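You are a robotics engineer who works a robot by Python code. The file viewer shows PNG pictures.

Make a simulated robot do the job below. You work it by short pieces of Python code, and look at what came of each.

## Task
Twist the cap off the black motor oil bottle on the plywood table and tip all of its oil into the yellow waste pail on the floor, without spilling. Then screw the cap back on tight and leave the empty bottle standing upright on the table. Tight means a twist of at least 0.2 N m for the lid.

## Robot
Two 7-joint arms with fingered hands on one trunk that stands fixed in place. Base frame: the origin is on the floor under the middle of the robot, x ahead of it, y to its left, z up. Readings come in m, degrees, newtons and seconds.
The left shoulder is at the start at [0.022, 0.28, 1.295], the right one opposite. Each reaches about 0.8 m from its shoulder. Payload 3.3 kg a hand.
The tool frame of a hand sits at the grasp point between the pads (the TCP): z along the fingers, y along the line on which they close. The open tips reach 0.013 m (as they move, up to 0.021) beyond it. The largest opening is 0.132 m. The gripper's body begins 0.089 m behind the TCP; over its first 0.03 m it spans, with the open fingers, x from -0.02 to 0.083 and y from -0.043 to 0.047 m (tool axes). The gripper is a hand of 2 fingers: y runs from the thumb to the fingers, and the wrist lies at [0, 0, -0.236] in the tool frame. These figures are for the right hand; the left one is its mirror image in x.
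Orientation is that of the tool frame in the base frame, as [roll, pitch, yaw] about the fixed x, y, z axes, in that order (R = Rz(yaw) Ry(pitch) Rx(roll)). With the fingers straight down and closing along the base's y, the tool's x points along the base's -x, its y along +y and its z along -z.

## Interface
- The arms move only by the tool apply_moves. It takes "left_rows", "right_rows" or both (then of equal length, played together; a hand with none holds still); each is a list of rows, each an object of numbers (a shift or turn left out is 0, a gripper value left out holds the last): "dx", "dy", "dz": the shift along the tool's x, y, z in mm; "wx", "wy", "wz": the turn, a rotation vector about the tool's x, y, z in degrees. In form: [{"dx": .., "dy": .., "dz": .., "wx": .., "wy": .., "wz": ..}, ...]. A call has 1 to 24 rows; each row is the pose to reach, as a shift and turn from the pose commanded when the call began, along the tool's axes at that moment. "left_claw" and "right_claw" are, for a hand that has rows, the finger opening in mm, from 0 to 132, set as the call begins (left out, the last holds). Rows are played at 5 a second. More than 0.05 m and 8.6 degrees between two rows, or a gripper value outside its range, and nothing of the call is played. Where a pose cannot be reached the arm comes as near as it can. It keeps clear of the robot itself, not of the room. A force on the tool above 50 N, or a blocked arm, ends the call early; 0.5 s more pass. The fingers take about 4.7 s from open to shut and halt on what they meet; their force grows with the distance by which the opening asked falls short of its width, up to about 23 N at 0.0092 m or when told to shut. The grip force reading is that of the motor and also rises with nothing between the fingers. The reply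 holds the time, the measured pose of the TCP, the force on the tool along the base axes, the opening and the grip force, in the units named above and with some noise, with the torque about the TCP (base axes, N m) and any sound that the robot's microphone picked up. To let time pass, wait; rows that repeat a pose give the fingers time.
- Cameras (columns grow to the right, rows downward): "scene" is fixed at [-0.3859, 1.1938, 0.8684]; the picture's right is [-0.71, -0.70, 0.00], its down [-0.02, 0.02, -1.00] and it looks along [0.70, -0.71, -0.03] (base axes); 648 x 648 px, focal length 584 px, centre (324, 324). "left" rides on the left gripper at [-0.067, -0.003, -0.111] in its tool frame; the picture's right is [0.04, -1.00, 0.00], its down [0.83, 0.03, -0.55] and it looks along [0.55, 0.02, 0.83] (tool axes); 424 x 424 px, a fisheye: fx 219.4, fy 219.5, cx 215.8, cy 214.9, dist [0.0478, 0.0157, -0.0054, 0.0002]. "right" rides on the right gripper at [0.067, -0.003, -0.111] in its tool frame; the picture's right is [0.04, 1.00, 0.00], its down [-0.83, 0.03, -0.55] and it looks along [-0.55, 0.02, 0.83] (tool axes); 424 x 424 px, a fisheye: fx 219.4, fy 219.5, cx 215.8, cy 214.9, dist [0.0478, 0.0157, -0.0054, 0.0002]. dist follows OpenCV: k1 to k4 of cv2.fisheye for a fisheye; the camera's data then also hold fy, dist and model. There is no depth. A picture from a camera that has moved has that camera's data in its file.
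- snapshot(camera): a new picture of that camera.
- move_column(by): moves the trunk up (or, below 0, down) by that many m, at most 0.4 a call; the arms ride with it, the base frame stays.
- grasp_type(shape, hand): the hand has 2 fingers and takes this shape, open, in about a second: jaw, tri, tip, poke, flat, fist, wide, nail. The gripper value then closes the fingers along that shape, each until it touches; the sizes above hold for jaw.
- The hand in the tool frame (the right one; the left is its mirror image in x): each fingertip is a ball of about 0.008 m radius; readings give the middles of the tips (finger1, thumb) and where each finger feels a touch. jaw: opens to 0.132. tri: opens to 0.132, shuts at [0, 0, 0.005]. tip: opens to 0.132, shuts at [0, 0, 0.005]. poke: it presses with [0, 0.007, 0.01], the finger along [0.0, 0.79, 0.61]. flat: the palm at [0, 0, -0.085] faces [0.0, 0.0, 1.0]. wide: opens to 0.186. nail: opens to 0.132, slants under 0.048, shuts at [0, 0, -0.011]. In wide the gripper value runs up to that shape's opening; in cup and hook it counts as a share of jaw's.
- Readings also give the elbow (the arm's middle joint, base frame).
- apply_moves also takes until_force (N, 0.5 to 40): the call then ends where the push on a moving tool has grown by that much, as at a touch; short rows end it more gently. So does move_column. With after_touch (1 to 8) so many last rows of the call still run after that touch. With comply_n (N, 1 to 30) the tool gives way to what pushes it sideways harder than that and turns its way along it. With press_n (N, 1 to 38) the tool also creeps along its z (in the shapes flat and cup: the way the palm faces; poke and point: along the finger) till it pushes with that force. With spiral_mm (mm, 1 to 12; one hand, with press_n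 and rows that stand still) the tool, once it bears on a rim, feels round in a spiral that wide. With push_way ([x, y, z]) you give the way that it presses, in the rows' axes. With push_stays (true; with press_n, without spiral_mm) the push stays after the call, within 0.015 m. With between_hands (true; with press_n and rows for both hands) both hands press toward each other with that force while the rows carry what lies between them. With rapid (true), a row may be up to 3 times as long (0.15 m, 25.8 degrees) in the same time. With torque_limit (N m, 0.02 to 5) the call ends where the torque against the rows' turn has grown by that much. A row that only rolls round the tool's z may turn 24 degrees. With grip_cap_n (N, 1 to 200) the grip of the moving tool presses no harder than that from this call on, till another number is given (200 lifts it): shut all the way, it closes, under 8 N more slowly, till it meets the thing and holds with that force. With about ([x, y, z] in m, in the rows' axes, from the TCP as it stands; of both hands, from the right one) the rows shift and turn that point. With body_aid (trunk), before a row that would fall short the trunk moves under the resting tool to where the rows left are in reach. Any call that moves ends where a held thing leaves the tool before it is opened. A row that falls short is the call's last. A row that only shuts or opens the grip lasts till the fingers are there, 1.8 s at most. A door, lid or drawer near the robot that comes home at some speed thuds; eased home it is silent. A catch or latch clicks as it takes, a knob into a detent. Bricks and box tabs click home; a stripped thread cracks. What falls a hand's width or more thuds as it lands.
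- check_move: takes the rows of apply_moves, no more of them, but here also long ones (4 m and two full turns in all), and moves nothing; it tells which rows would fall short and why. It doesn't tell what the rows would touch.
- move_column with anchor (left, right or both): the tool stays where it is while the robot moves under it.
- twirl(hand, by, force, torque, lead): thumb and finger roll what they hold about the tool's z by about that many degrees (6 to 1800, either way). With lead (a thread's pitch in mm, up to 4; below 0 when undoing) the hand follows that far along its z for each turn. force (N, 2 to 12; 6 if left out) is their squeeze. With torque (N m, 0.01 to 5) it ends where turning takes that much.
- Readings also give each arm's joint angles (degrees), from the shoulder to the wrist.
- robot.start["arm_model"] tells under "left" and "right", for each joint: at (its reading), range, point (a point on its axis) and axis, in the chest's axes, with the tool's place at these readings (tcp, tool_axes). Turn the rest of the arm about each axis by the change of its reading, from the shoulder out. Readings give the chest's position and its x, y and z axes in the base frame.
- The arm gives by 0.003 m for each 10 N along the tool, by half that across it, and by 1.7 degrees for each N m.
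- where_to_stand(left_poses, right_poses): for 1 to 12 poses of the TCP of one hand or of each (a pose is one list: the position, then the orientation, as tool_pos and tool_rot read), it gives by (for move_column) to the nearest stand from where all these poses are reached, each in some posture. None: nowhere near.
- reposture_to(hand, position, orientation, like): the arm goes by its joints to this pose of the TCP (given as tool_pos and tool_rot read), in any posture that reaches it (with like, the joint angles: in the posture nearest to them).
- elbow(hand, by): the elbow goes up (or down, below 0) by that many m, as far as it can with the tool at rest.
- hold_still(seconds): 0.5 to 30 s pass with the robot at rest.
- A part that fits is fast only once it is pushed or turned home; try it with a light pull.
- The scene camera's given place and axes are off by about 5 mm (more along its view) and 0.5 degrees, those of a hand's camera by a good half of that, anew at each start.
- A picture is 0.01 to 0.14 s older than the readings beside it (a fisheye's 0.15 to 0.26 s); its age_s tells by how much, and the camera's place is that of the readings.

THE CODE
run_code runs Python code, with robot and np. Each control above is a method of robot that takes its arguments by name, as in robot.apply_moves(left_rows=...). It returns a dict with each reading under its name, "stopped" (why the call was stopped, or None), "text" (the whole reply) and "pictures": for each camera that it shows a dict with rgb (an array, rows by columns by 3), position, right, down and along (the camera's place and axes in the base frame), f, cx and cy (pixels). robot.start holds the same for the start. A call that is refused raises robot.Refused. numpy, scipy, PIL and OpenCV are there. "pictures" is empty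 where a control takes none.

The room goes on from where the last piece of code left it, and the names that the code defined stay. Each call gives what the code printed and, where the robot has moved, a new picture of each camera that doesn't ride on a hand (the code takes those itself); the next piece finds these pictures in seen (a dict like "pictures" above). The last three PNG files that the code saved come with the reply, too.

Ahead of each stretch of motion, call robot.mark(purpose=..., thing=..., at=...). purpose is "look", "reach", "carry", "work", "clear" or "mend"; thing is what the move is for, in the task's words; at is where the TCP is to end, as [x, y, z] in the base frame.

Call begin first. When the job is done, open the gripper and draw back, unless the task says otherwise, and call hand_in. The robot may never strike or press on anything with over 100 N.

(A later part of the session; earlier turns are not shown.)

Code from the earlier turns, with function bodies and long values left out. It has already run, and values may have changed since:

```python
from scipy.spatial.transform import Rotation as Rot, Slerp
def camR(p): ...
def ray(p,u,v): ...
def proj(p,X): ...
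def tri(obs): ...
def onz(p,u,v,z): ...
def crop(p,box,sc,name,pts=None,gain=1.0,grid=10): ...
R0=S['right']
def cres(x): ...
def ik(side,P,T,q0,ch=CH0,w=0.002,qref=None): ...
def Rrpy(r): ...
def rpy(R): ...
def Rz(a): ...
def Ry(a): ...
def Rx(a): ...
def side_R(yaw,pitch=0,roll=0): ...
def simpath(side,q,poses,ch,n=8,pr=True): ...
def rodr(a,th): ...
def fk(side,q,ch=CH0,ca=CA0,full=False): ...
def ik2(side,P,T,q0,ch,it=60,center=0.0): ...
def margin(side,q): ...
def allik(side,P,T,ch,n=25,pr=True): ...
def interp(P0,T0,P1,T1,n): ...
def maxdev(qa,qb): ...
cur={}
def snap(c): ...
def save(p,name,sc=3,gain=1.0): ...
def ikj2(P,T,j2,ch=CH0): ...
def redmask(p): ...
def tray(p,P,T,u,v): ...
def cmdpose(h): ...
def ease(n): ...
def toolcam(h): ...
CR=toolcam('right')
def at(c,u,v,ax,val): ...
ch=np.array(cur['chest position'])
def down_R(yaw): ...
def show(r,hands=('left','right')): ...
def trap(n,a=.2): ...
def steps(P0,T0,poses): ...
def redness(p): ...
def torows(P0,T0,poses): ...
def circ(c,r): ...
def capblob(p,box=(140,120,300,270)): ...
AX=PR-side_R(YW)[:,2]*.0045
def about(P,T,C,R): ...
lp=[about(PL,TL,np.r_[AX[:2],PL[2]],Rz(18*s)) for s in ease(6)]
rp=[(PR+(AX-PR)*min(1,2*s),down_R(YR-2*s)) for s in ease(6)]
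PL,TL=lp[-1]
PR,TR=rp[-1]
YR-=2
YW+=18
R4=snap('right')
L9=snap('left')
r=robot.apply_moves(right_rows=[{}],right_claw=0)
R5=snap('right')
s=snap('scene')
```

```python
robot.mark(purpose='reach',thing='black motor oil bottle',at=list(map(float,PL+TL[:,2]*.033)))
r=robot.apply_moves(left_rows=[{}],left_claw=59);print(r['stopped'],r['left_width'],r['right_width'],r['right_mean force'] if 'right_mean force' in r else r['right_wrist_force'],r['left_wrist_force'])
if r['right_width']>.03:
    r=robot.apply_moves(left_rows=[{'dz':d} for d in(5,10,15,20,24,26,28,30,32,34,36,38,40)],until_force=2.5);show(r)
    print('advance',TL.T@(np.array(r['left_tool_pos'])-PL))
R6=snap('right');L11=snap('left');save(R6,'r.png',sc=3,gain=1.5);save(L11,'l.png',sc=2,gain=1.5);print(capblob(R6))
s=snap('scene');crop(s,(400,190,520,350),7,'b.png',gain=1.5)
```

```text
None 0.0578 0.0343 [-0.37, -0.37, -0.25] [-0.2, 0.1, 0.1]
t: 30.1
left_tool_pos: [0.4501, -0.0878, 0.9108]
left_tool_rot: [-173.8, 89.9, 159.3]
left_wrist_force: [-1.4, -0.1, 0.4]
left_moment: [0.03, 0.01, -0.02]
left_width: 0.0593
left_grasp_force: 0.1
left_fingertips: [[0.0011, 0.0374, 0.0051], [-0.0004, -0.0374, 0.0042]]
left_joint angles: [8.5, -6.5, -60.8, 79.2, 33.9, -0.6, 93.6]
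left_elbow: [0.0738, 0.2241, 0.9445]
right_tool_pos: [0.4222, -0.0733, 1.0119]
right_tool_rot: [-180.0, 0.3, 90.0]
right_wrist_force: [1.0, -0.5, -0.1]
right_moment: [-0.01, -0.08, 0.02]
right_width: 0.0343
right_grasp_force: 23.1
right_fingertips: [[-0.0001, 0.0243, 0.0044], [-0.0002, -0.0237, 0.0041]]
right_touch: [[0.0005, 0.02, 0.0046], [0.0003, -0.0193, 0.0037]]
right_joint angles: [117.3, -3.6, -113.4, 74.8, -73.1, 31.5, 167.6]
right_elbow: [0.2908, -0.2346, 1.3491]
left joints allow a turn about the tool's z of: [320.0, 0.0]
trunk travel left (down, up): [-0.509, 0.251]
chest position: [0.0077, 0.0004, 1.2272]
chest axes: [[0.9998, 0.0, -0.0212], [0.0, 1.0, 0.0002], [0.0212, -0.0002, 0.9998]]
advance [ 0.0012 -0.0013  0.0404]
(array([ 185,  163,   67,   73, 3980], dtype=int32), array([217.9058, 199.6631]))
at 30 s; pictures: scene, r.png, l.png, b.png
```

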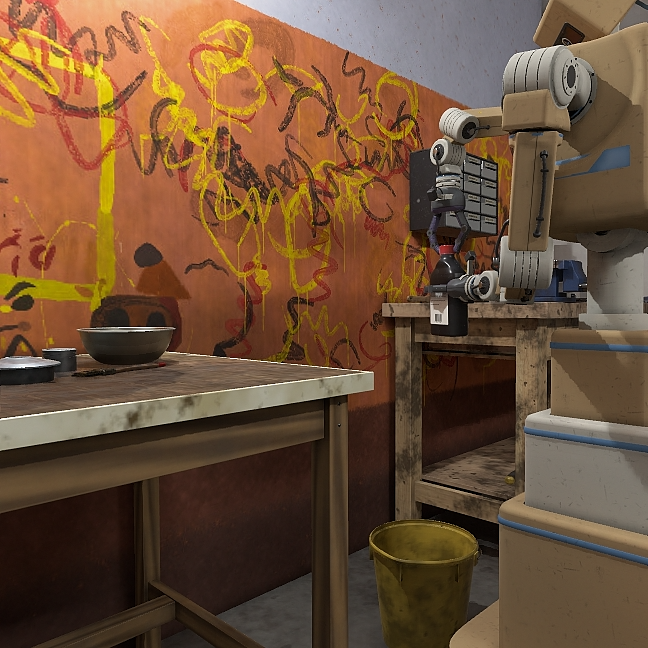

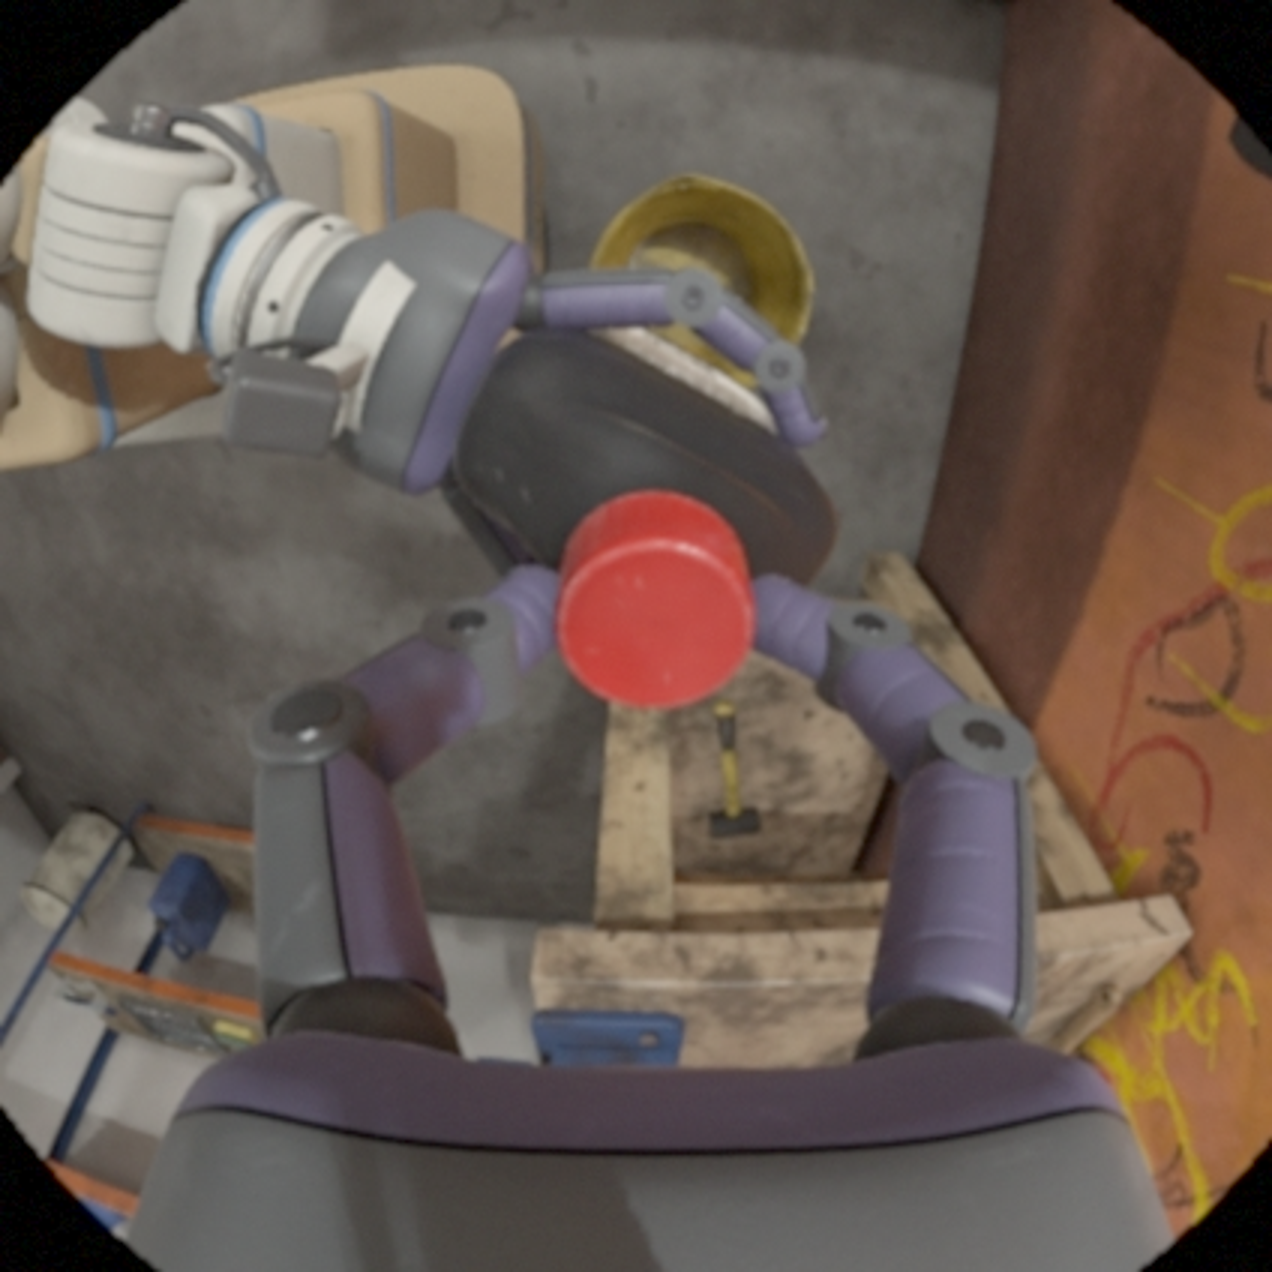

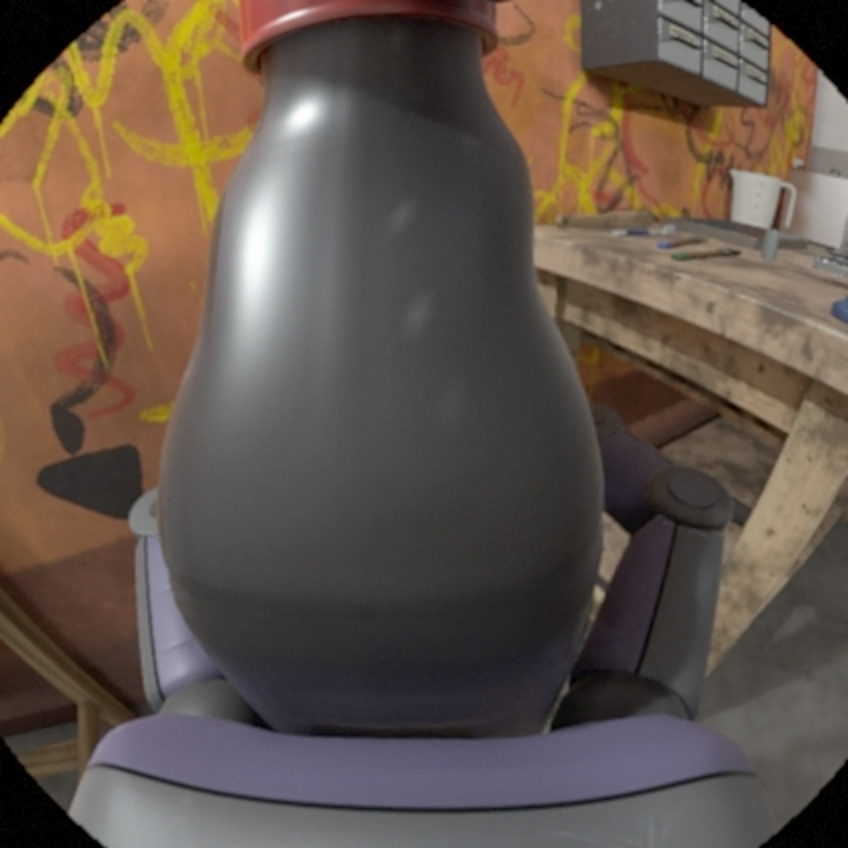

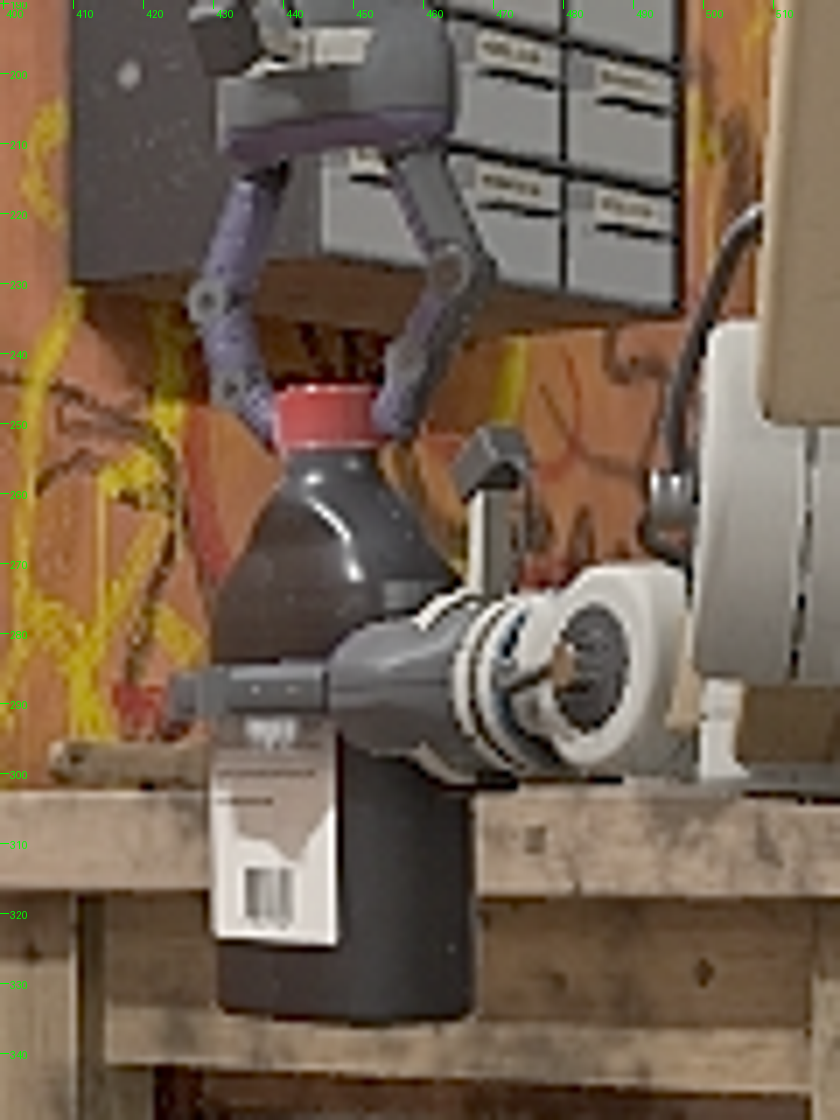

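```python
PL=PL+TL[:,2]*.040
r=robot.apply_moves(left_rows=[{}],left_claw=0);show(r)
R7=snap('right');L12=snap('left');save(R7,'r.png',sc=2,gain=1.5);save(L12,'l.png',sc=2,gain=1.5);print(capblob(R7))
a_,b_=cmdpose('left');print(a_,PL,np.degrees(Rot.from_matrix(b_@TL.T).as_rotvec()))
a_,b_=cmdpose('right');print(a_,PR,np.degrees(Rot.from_matrix(b_@TR.T).as_rotvec()))
print(robot.check_move(right_rows=[{'wz':-15.*i,'dz':-.13*i} for i in range(1,25)])['text'])
```

```text
t: 31.2
left_tool_pos: [0.4495, -0.0886, 0.9115]
left_tool_rot: [-178.1, 89.7, 155.1]
left_wrist_force: [0.4, -0.7, 0.1]
left_mean force: [-0.18, 0.11, 0.25]
left_moment: [0.01, 0.06, 0.04]
left_width: 0.0472
left_grasp_force: 23.1
left_fingertips: [[0.0, 0.0319, 0.0047], [0.0, -0.0316, 0.0034]]
left_touch: [[0.0001, 0.0283, 0.0025], [-0.0006, -0.0264, -0.0001]]
left_joint angles: [8.5, -6.4, -60.7, 79.4, 33.9, -0.8, 93.5]
left_elbow: [0.0738, 0.2241, 0.9445]
right_tool_pos: [0.4218, -0.0732, 1.0122]
right_tool_rot: [-180.0, 0.3, 90.0]
right_wrist_force: [-0.7, -0.4, 0.1]
right_mean force: [0.46, 0.03, 0.18]
right_moment: [-0.05, -0.03, -0.03]
right_width: 0.0343
right_grasp_force: 23.0
right_fingertips: [[-0.0001, 0.0243, 0.0044], [-0.0002, -0.0237, 0.0041]]
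right_touch: [[0.0014, 0.0201, 0.0046], [0.0016, -0.0188, 0.0045]]
right_joint angles: [117.4, -3.6, -113.4, 74.8, -73.1, 31.6, 167.6]
right_elbow: [0.2908, -0.2346, 1.3491]
left joints allow a turn about the tool's z of: [320.0, 0.0]
trunk travel left (down, up): [-0.509, 0.251]
chest position: [0.0075, 0.0005, 1.2273]
chest axes: [[0.9998, 0.0, -0.0211], [0.0, 1.0, 0.0002], [0.0211, -0.0002, 0.9998]]
(array([ 185,  163,   67,   73, 3983], dtype=int32), array([217.943 , 199.6585]))
[ 0.4503 -0.0871  0.912 ] [ 0.4503 -0.0865  0.912 ] [ 0.008  -0.      0.0008]
[ 0.4217 -0.0729  1.0138] [ 0.4214 -0.0731  1.0132] [-0.  0. -0.]
every row is in reach
right fingertips at the last pose, as now bent (base frame): [[0.446, -0.073, 1.012], [0.398, -0.073, 1.013]]
at 31 s; pictures: scene, r.png, l.png
```

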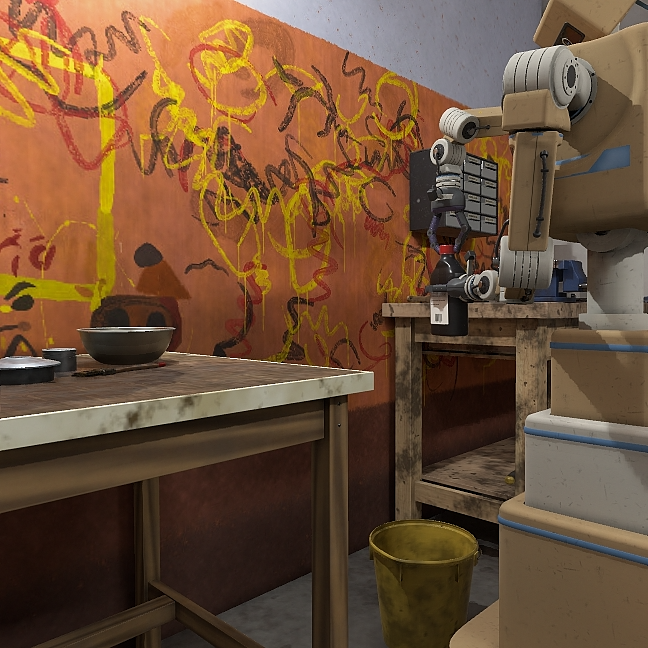

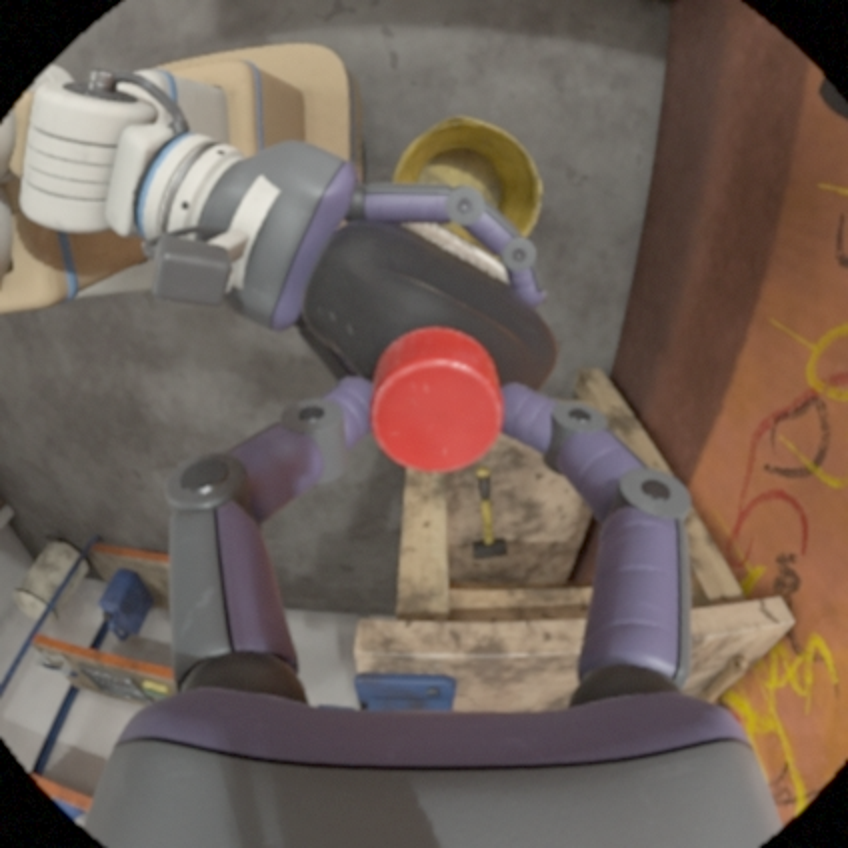

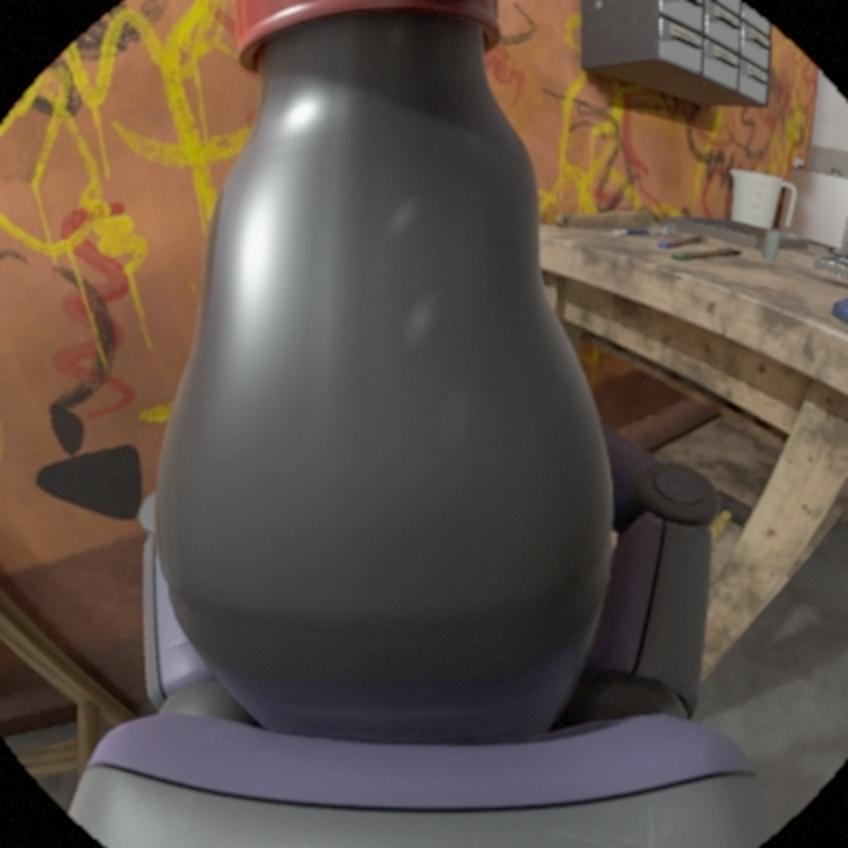

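```python
CAPOFF=np.array([.001,0,0])
AXC=PR+TR@CAPOFF;YR0=YR;ANG=0.;PITCH=.0032
REL0=(TL.T@(AXC-PL),YR0-YW)
def cap_pose(ang,up=0.,C=None,y0=None):
    C=AXC if C is None else C;T=down_R((YR0 if y0 is None else y0)+ang)
    return C+[0,0,PITCH*ang/360+up]-T@CAPOFF,T
robot.mark(purpose='work',thing='cap of the motor oil bottle',at=list(map(float,AXC+[0,0,.003])))
rp=[cap_pose(a) for a in(3,8,15,25,38,52,60)]
r=robot.apply_moves(right_rows=torows(PR,TR,rp));show(r);PR,TR=rp[-1];ANG=60
R8=snap('right');L13=snap('left');save(R8,'r.png',sc=2,gain=1.5);save(L13,'l.png',sc=2,gain=1.5);print(capblob(R8))
crop(R8,(130,140,310,260),7,'a.png',gain=1.3,pts=proj(CR,circ([0,.0012,-.006],.019)) if False else None)
```

```text
t: 33.1
left_tool_pos: [0.4492, -0.0888, 0.9117]
left_tool_rot: [106.4, 89.8, 79.6]
left_wrist_force: [-1.4, -1.3, 0.7]
left_moment: [0.08, -0.07, 0.05]
left_width: 0.0471
left_grasp_force: 22.6
left_fingertips: [[0.0, 0.0319, 0.0047], [0.0, -0.0316, 0.0034]]
left_touch: [[0.0, 0.0282, 0.0028], [0.0006, -0.0272, 0.0004]]
left_joint angles: [8.5, -6.5, -60.8, 79.3, 34.1, -0.6, 93.3]
left_elbow: [0.0738, 0.2241, 0.9445]
right_tool_pos: [0.423, -0.0718, 1.014]
right_tool_rot: [179.9, -0.1, 150.2]
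right_wrist_force: [1.4, 1.3, -0.7]
right_moment: [0.03, -0.03, -0.03]
right_width: 0.0343
right_grasp_force: 23.2
right_fingertips: [[-0.0001, 0.0243, 0.0044], [-0.0002, -0.0237, 0.0041]]
right_touch: [[0.0002, 0.0196, 0.0048], [0.0013, -0.0187, 0.0037]]
right_joint angles: [123.1, -4.9, -123.3, 78.8, -60.0, 37.9, 114.3]
right_elbow: [0.2757, -0.2337, 1.3671]
right joints allow a turn about the tool's z of: [70.0, -300.0]
trunk travel left (down, up): [-0.509, 0.251]
chest position: [0.0075, 0.0005, 1.2271]
chest axes: [[0.9998, 0.0, -0.0211], [0.0, 1.0, 0.0002], [0.0211, -0.0002, 0.9998]]
(array([ 185,  164,   68,   75, 4016], dtype=int32), array([218.305 , 201.1516]))
at 33 s; pictures: scene, r.png, l.png, a.png
```

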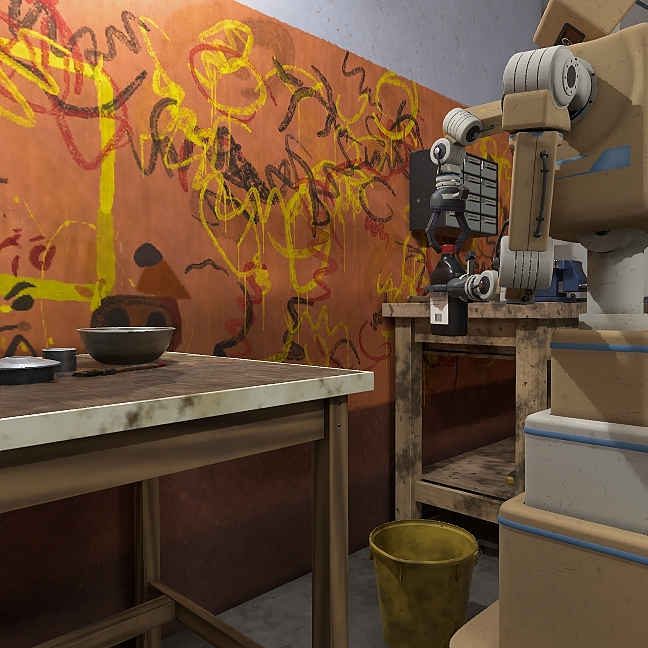

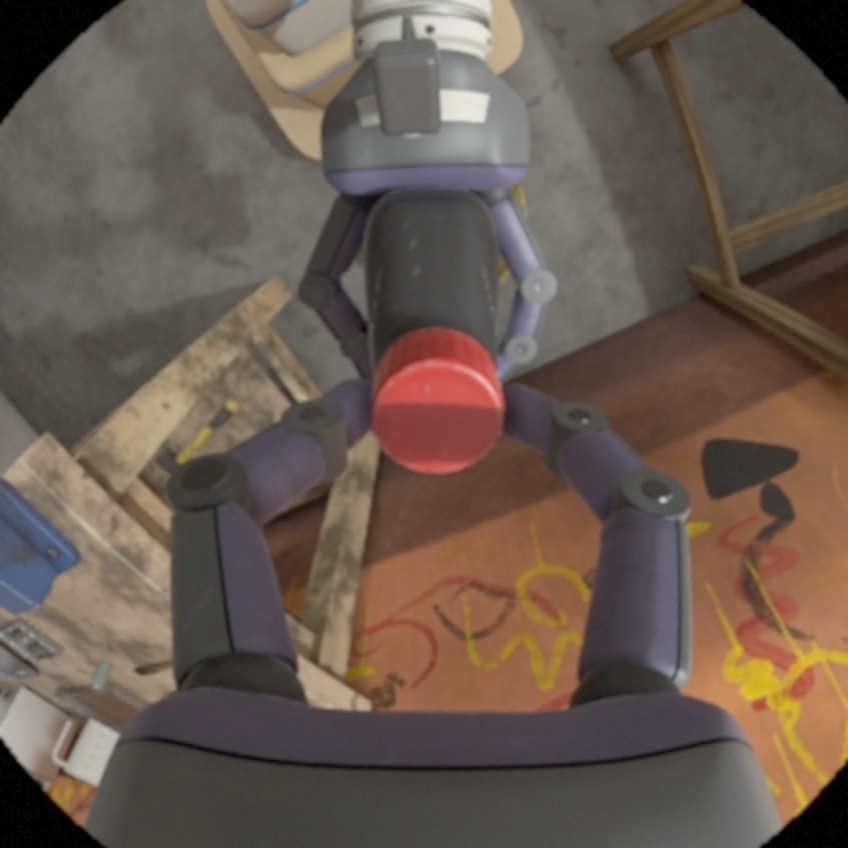

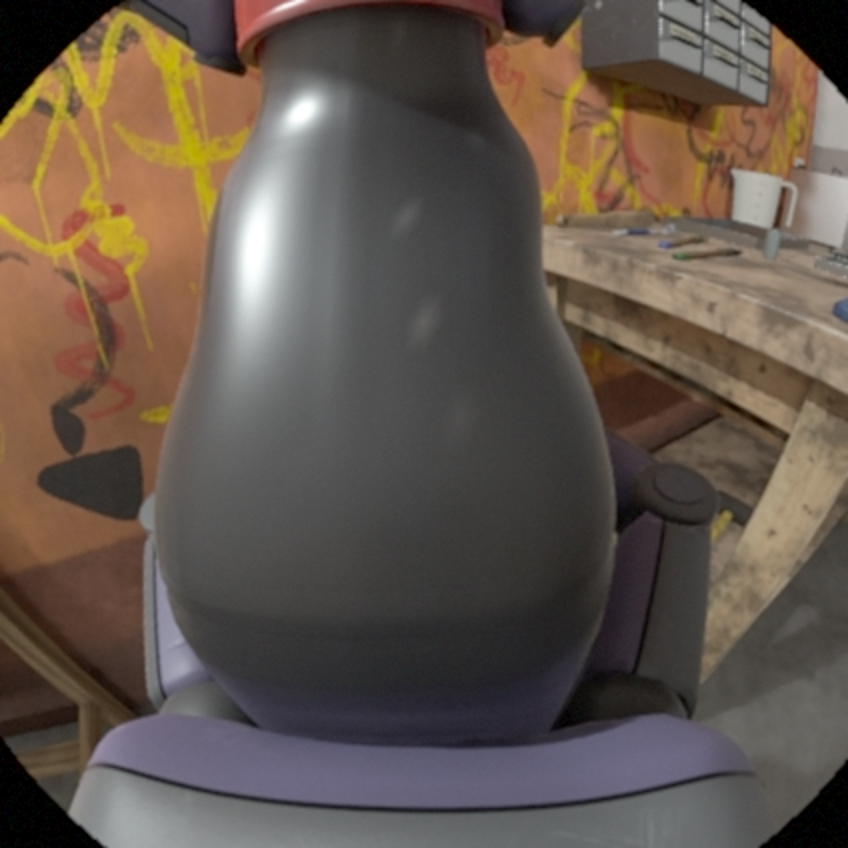

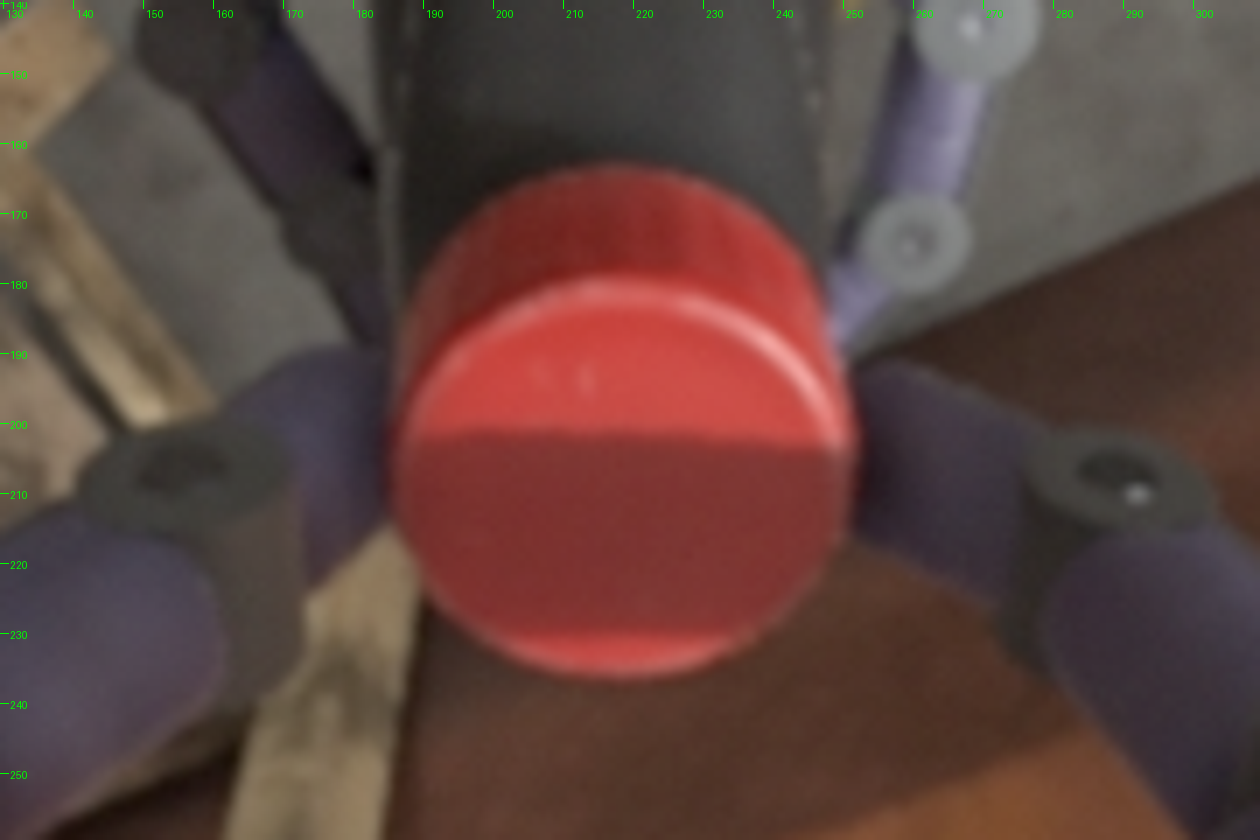

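```python
rp=[cap_pose(60+290*s) for s in trap(17,.12)]
rp+=[cap_pose(350,up=u) for u in(.001,.0022,.0022,.0022)]
r=robot.apply_moves(right_rows=torows(PR,TR,rp));show(r);PR,TR=rp[-1];ANG=350
R9=snap('right');L14=snap('left');save(R9,'r.png',sc=2,gain=1.5);save(L14,'l.png',sc=2,gain=1.5);print(capblob(R9))
s=snap('scene');crop(s,(400,190,520,350),7,'b.png',gain=1.5)
```

```text
t: 37.3
left_tool_pos: [0.4494, -0.0885, 0.9113]
left_tool_rot: [-116.6, 89.9, -143.5]
left_wrist_force: [-0.1, 0.6, -0.3]
left_mean force: [0.12, -0.05, -0.21]
left_moment: [0.02, -0.09, -0.05]
left_width: 0.0471
left_grasp_force: 23.1
left_fingertips: [[0.0, 0.0319, 0.0047], [-0.0002, -0.0298, 0.0036]]
left_touch: [[-0.0004, 0.028, 0.0027], [0.0004, -0.0267, 0.0]]
left_joint angles: [8.5, -6.5, -60.7, 79.0, 33.8, -0.3, 93.7]
left_elbow: [0.0725, 0.224, 0.9498]
right_tool_pos: [0.4223, -0.073, 1.0186]
right_tool_rot: [-179.8, 0.1, 79.9]
right_wrist_force: [0.2, 0.4, -0.6]
right_mean force: [0.24, -0.16, 0.22]
right_moment: [-0.02, 0.03, 0.02]
right_width: 0.0343
right_grasp_force: 23.0
right_fingertips: [[-0.0001, 0.0243, 0.0044], [-0.0002, -0.0237, 0.0041]]
right_touch: [[0.001, 0.0198, 0.0047], [0.0006, -0.0191, 0.0039]]
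right_joint angles: [131.2, -9.0, -137.1, 83.3, -39.1, 44.9, -163.7]
right_elbow: [0.2555, -0.2146, 1.3965]
right joints allow a turn about the tool's z of: [360.0, -10.0]
trunk travel left (down, up): [-0.509, 0.251]
chest position: [0.0079, 0.0005, 1.2274]
chest axes: [[0.9998, 0.0, -0.0208], [0.0, 1.0, 0.0001], [0.0208, -0.0001, 0.9998]]
(array([ 185,  163,   67,   75, 4009], dtype=int32), array([217.9923, 199.6952]))
at 37 s; pictures: scene, r.png, l.png, b.png
```

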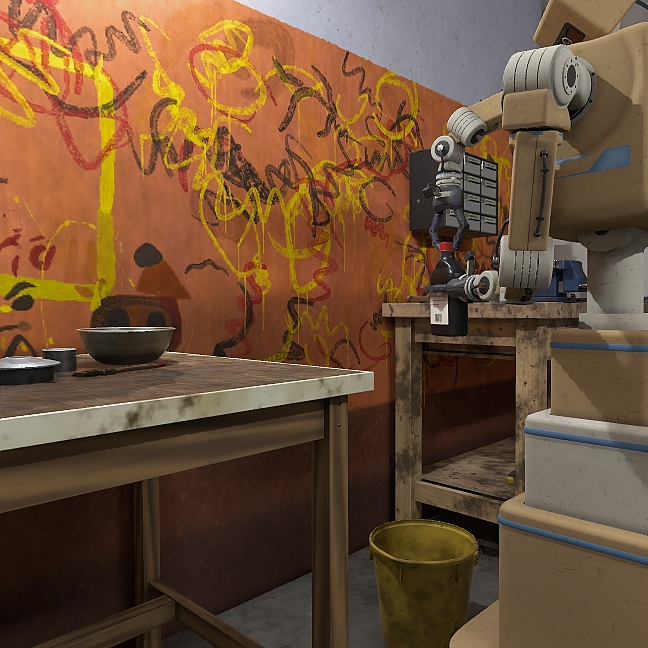

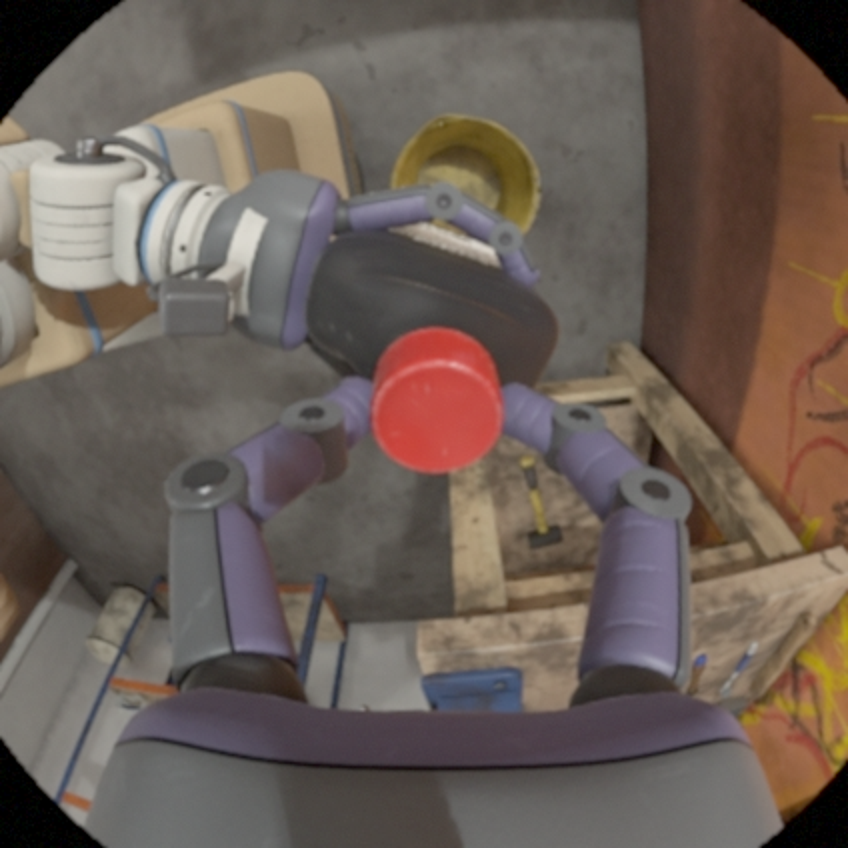

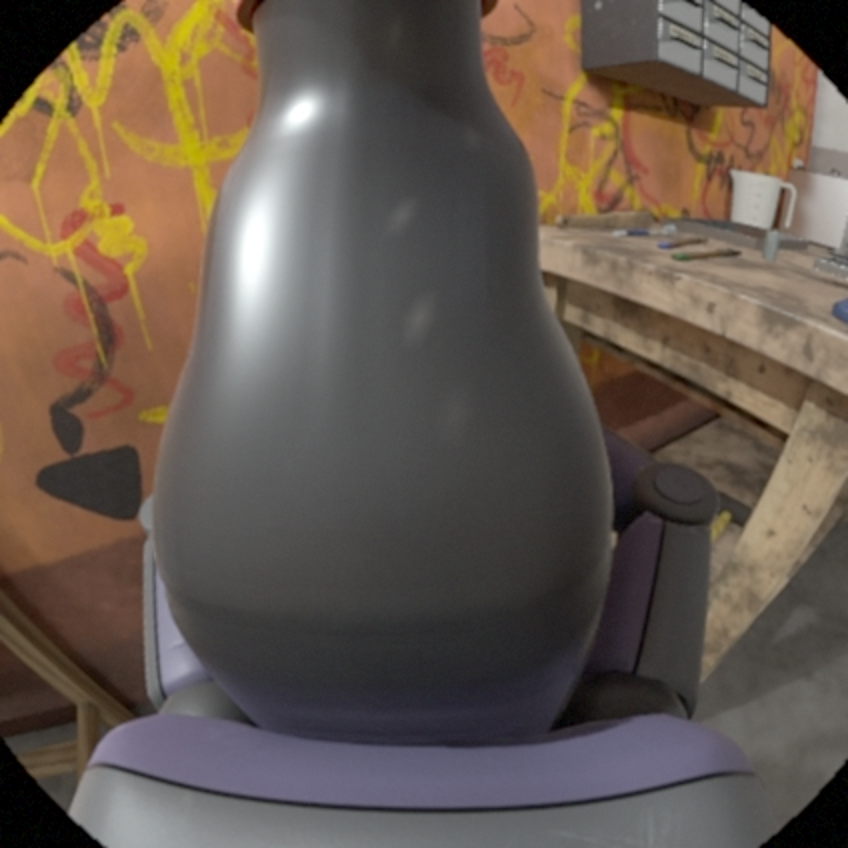

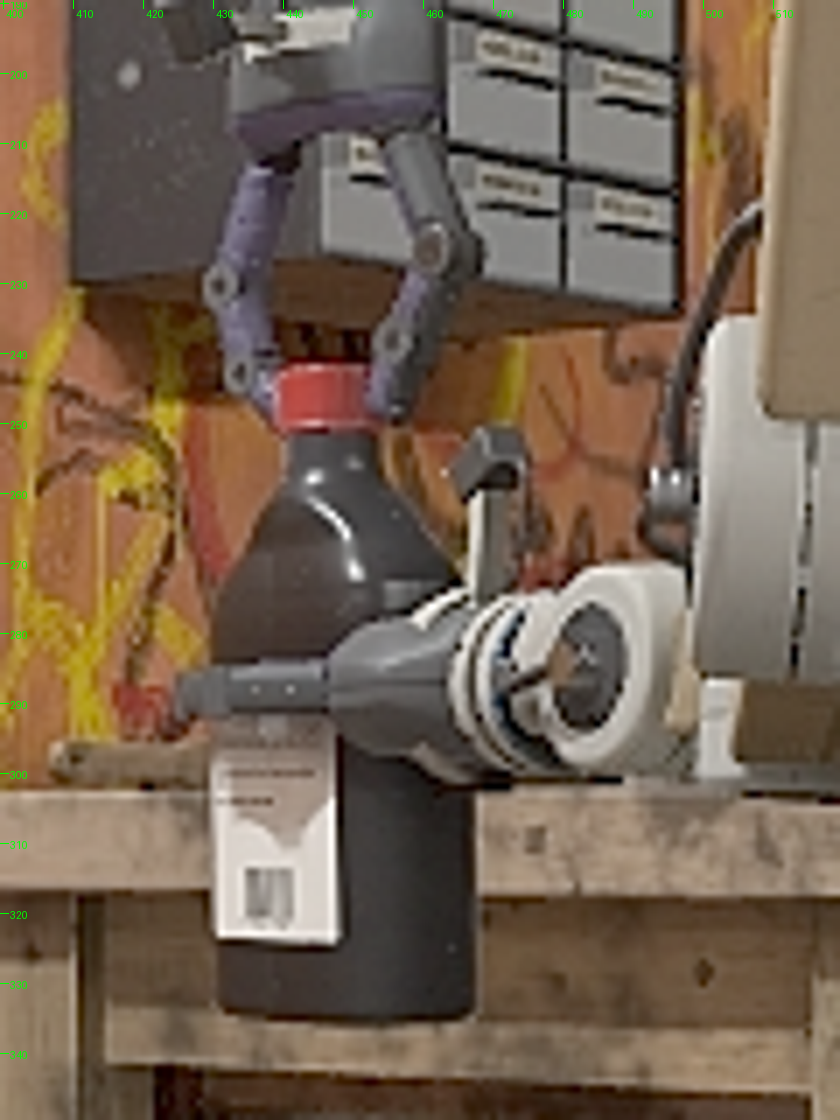

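```python
rp=[cap_pose(350,up=.0022+u) for u in(.0015,.003,.0045,.006,.008,.010)]
r=robot.apply_moves(right_rows=torows(PR,TR,rp),until_force=3.0);show(r)
if r['stopped']: PR,TR=cmdpose('right');print(PR)
else: PR,TR=rp[-1]
R9=snap('right');L14=snap('left');save(R9,'r.png',sc=2,gain=1.5);save(L14,'l.png',sc=2,gain=1.5);print(capblob(R9))
s=snap('scene');crop(s,(400,190,520,350),7,'b.png',gain=1.5)
```

```text
t: 38.9
left_tool_pos: [0.4493, -0.0885, 0.9113]
left_tool_rot: [162.0, 90.0, 135.2]
left_wrist_force: [0.6, -0.3, -0.5]
left_moment: [-0.05, -0.06, -0.03]
left_width: 0.0471
left_grasp_force: 23.2
left_fingertips: [[0.0, 0.0319, 0.0047], [-0.0002, -0.0298, 0.0036]]
left_touch: [[-0.0004, 0.0283, 0.0037], [0.0005, -0.0263, 0.0002]]
left_joint angles: [8.5, -6.5, -60.7, 79.0, 33.9, -0.2, 93.7]
left_elbow: [0.0725, 0.224, 0.9498]
right_tool_pos: [0.4208, -0.073, 1.0289]
right_tool_rot: [-179.8, 0.0, 79.8]
right_wrist_force: [-0.9, 0.8, 0.7]
right_moment: [0.04, 0.02, -0.01]
right_width: 0.0343
right_grasp_force: 23.3
right_fingertips: [[-0.0001, 0.0243, 0.0044], [-0.0002, -0.0237, 0.0041]]
right_touch: [[0.0005, 0.0199, 0.0038], [0.0001, -0.0193, 0.0035]]
right_joint angles: [132.4, -9.0, -136.9, 82.9, -39.4, 46.4, -164.0]
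right_elbow: [0.2518, -0.2154, 1.3998]
right joints allow a turn about the tool's z of: [360.0, -10.0]
trunk travel left (down, up): [-0.509, 0.251]
chest position: [0.0079, 0.0005, 1.2274]
chest axes: [[0.9998, 0.0, -0.0208], [0.0, 1.0, 0.0001], [0.0208, -0.0001, 0.9998]]
(array([ 185,  163,   67,   74, 4019], dtype=int32), array([218.0562, 199.6624]))
at 39 s; pictures: scene, r.png, l.png, b.png
```

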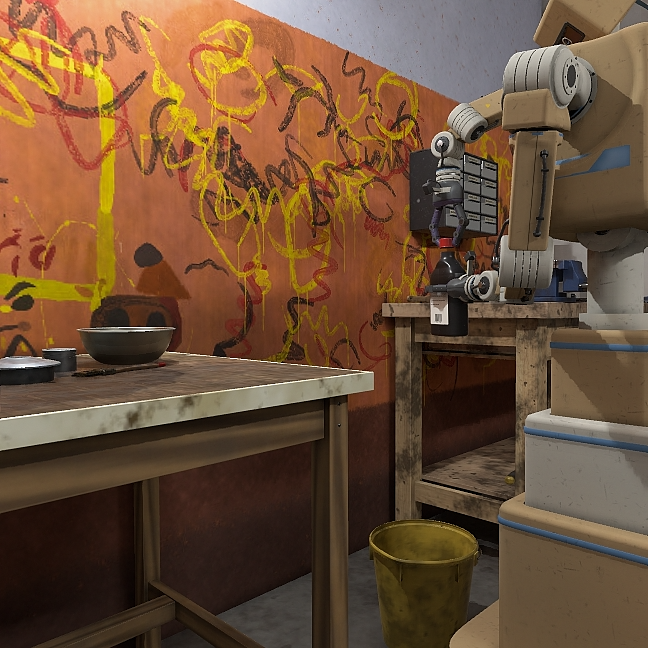

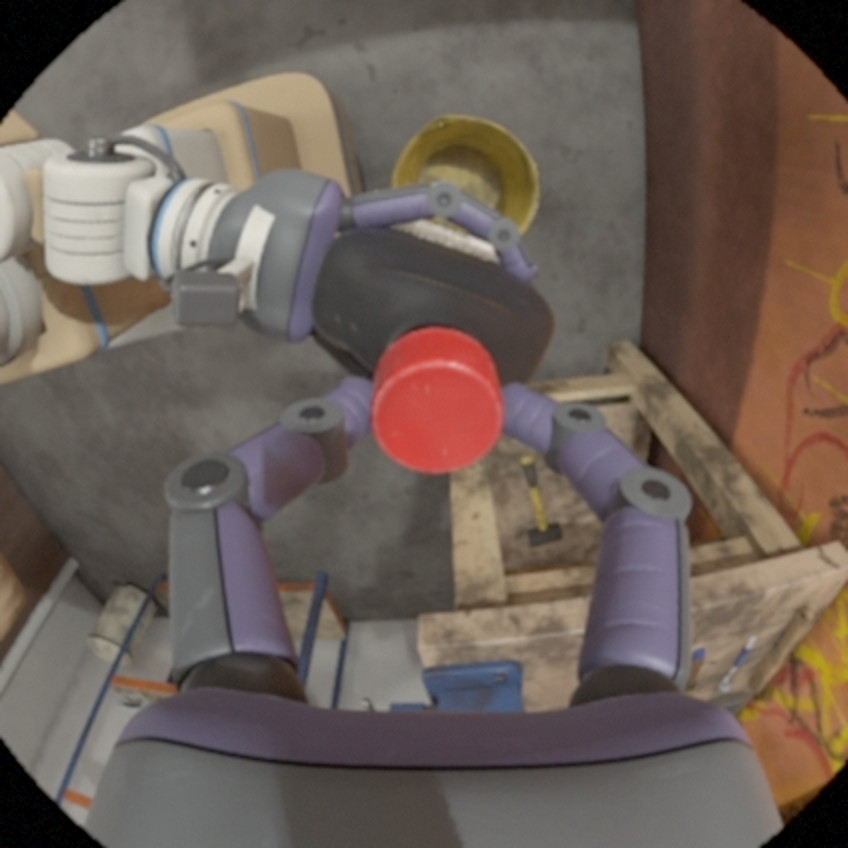

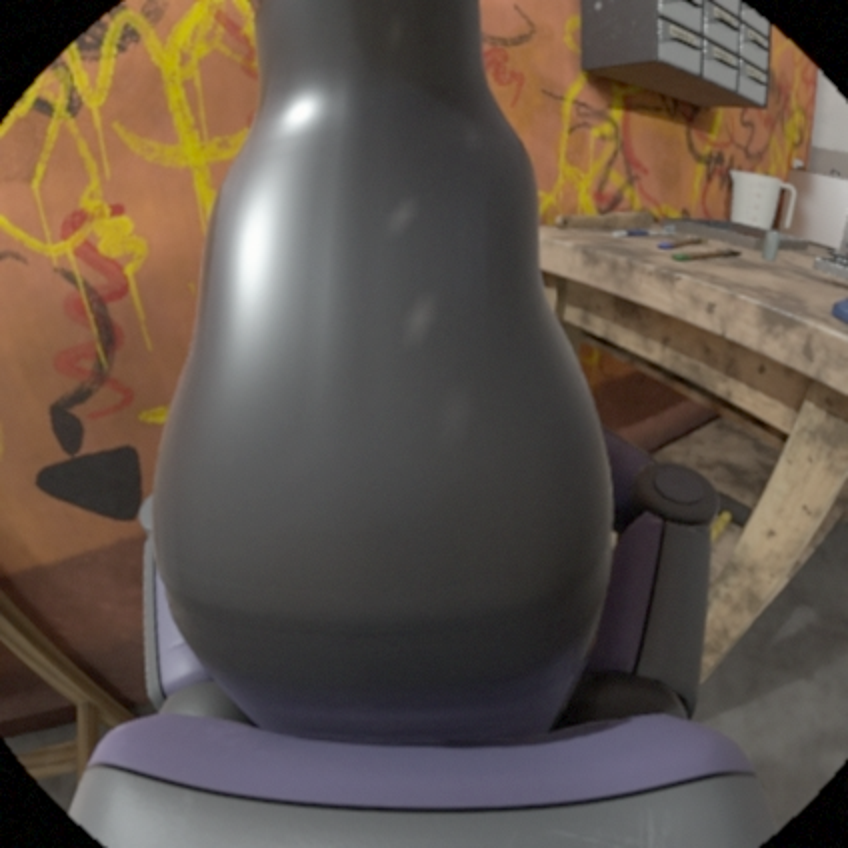

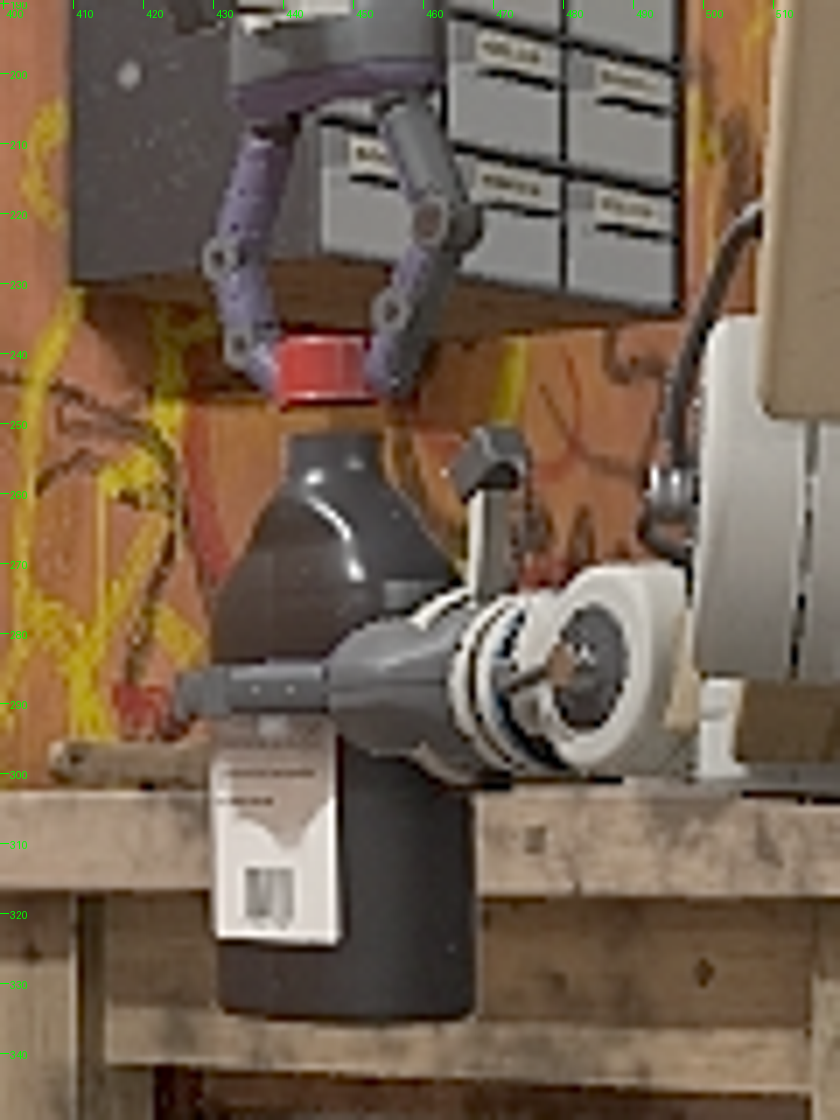

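```python
CAPREF=R9;LREF=L14;SREF=s
OFF=dict(PL=PL.copy(),TL=TL.copy(),PR=PR.copy(),TR=TR.copy(),AXC=AXC.copy())
MOUTH=TL.T@(np.r_[AXC[:2],1.0132+.006-.022+.005]-PL);print('mouth in left tool',MOUTH)
print('bench near corner',tri([(R0,52/3,483/3),(R5,538/3,930/3),(R8,47/2,435/2)]))
print('pail centre from above',onz(R6,703/3,283/3,.272),onz(R6,813/3,290/3,.272),onz(R6,690/3,175/3,.272))
PAIL=np.array([.483,-.054])
def pour_pose(roll,yaw=-27,z=.39):
    T=side_R(yaw,0,roll);rt=-side_R(yaw)[:,1]
    back=np.interp(roll,[0,70,110,160],[.09,.035,.03,.01])
    m=np.r_[PAIL,0]-rt*back
    P=m-T@MOUTH;P[2]=z
    return P,T
for a_ in(0,30,60,90,120,160): 
    P,T=pour_pose(a_);print(a_,P,'mouth',P+T@MOUTH)
print(robot.where_to_stand(left_poses=[[*map(float,pour_pose(a_)[0]),*map(float,rpy(pour_pose(a_)[1]))] for a_ in(30,60,90,120,160)])['text'])
```

```text
mouth in left tool [-0.0902 -0.0003 -0.0322]
bench near corner (array([ 0.3531, -0.4651,  0.845 ]), [0.003576488930429848, 0.0033932343221475285, 0.005181215863574539])
pail centre from above [ 0.489  -0.0454  0.272 ] [ 0.6258 -0.0418  0.272 ] [0.4658 0.0849 0.272 ]
0 [0.5527 0.0119 0.39  ] mouth [0.5239 0.0262 0.4802]
30 [0.5625 0.031  0.39  ] mouth [0.5132 0.0052 0.4679]
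60 [0.5667 0.0393 0.39  ] mouth [ 0.5025 -0.0158  0.4348]
90 [0.5674 0.0407 0.39  ] mouth [ 0.4978 -0.025   0.3897]
120 [0.5589 0.024  0.39  ] mouth [ 0.4948 -0.0308  0.3446]
160 [ 0.5301 -0.0325  0.39  ] mouth [ 0.4875 -0.0451  0.3051]
by: -0.5
at 39 s; pictures: scene
```

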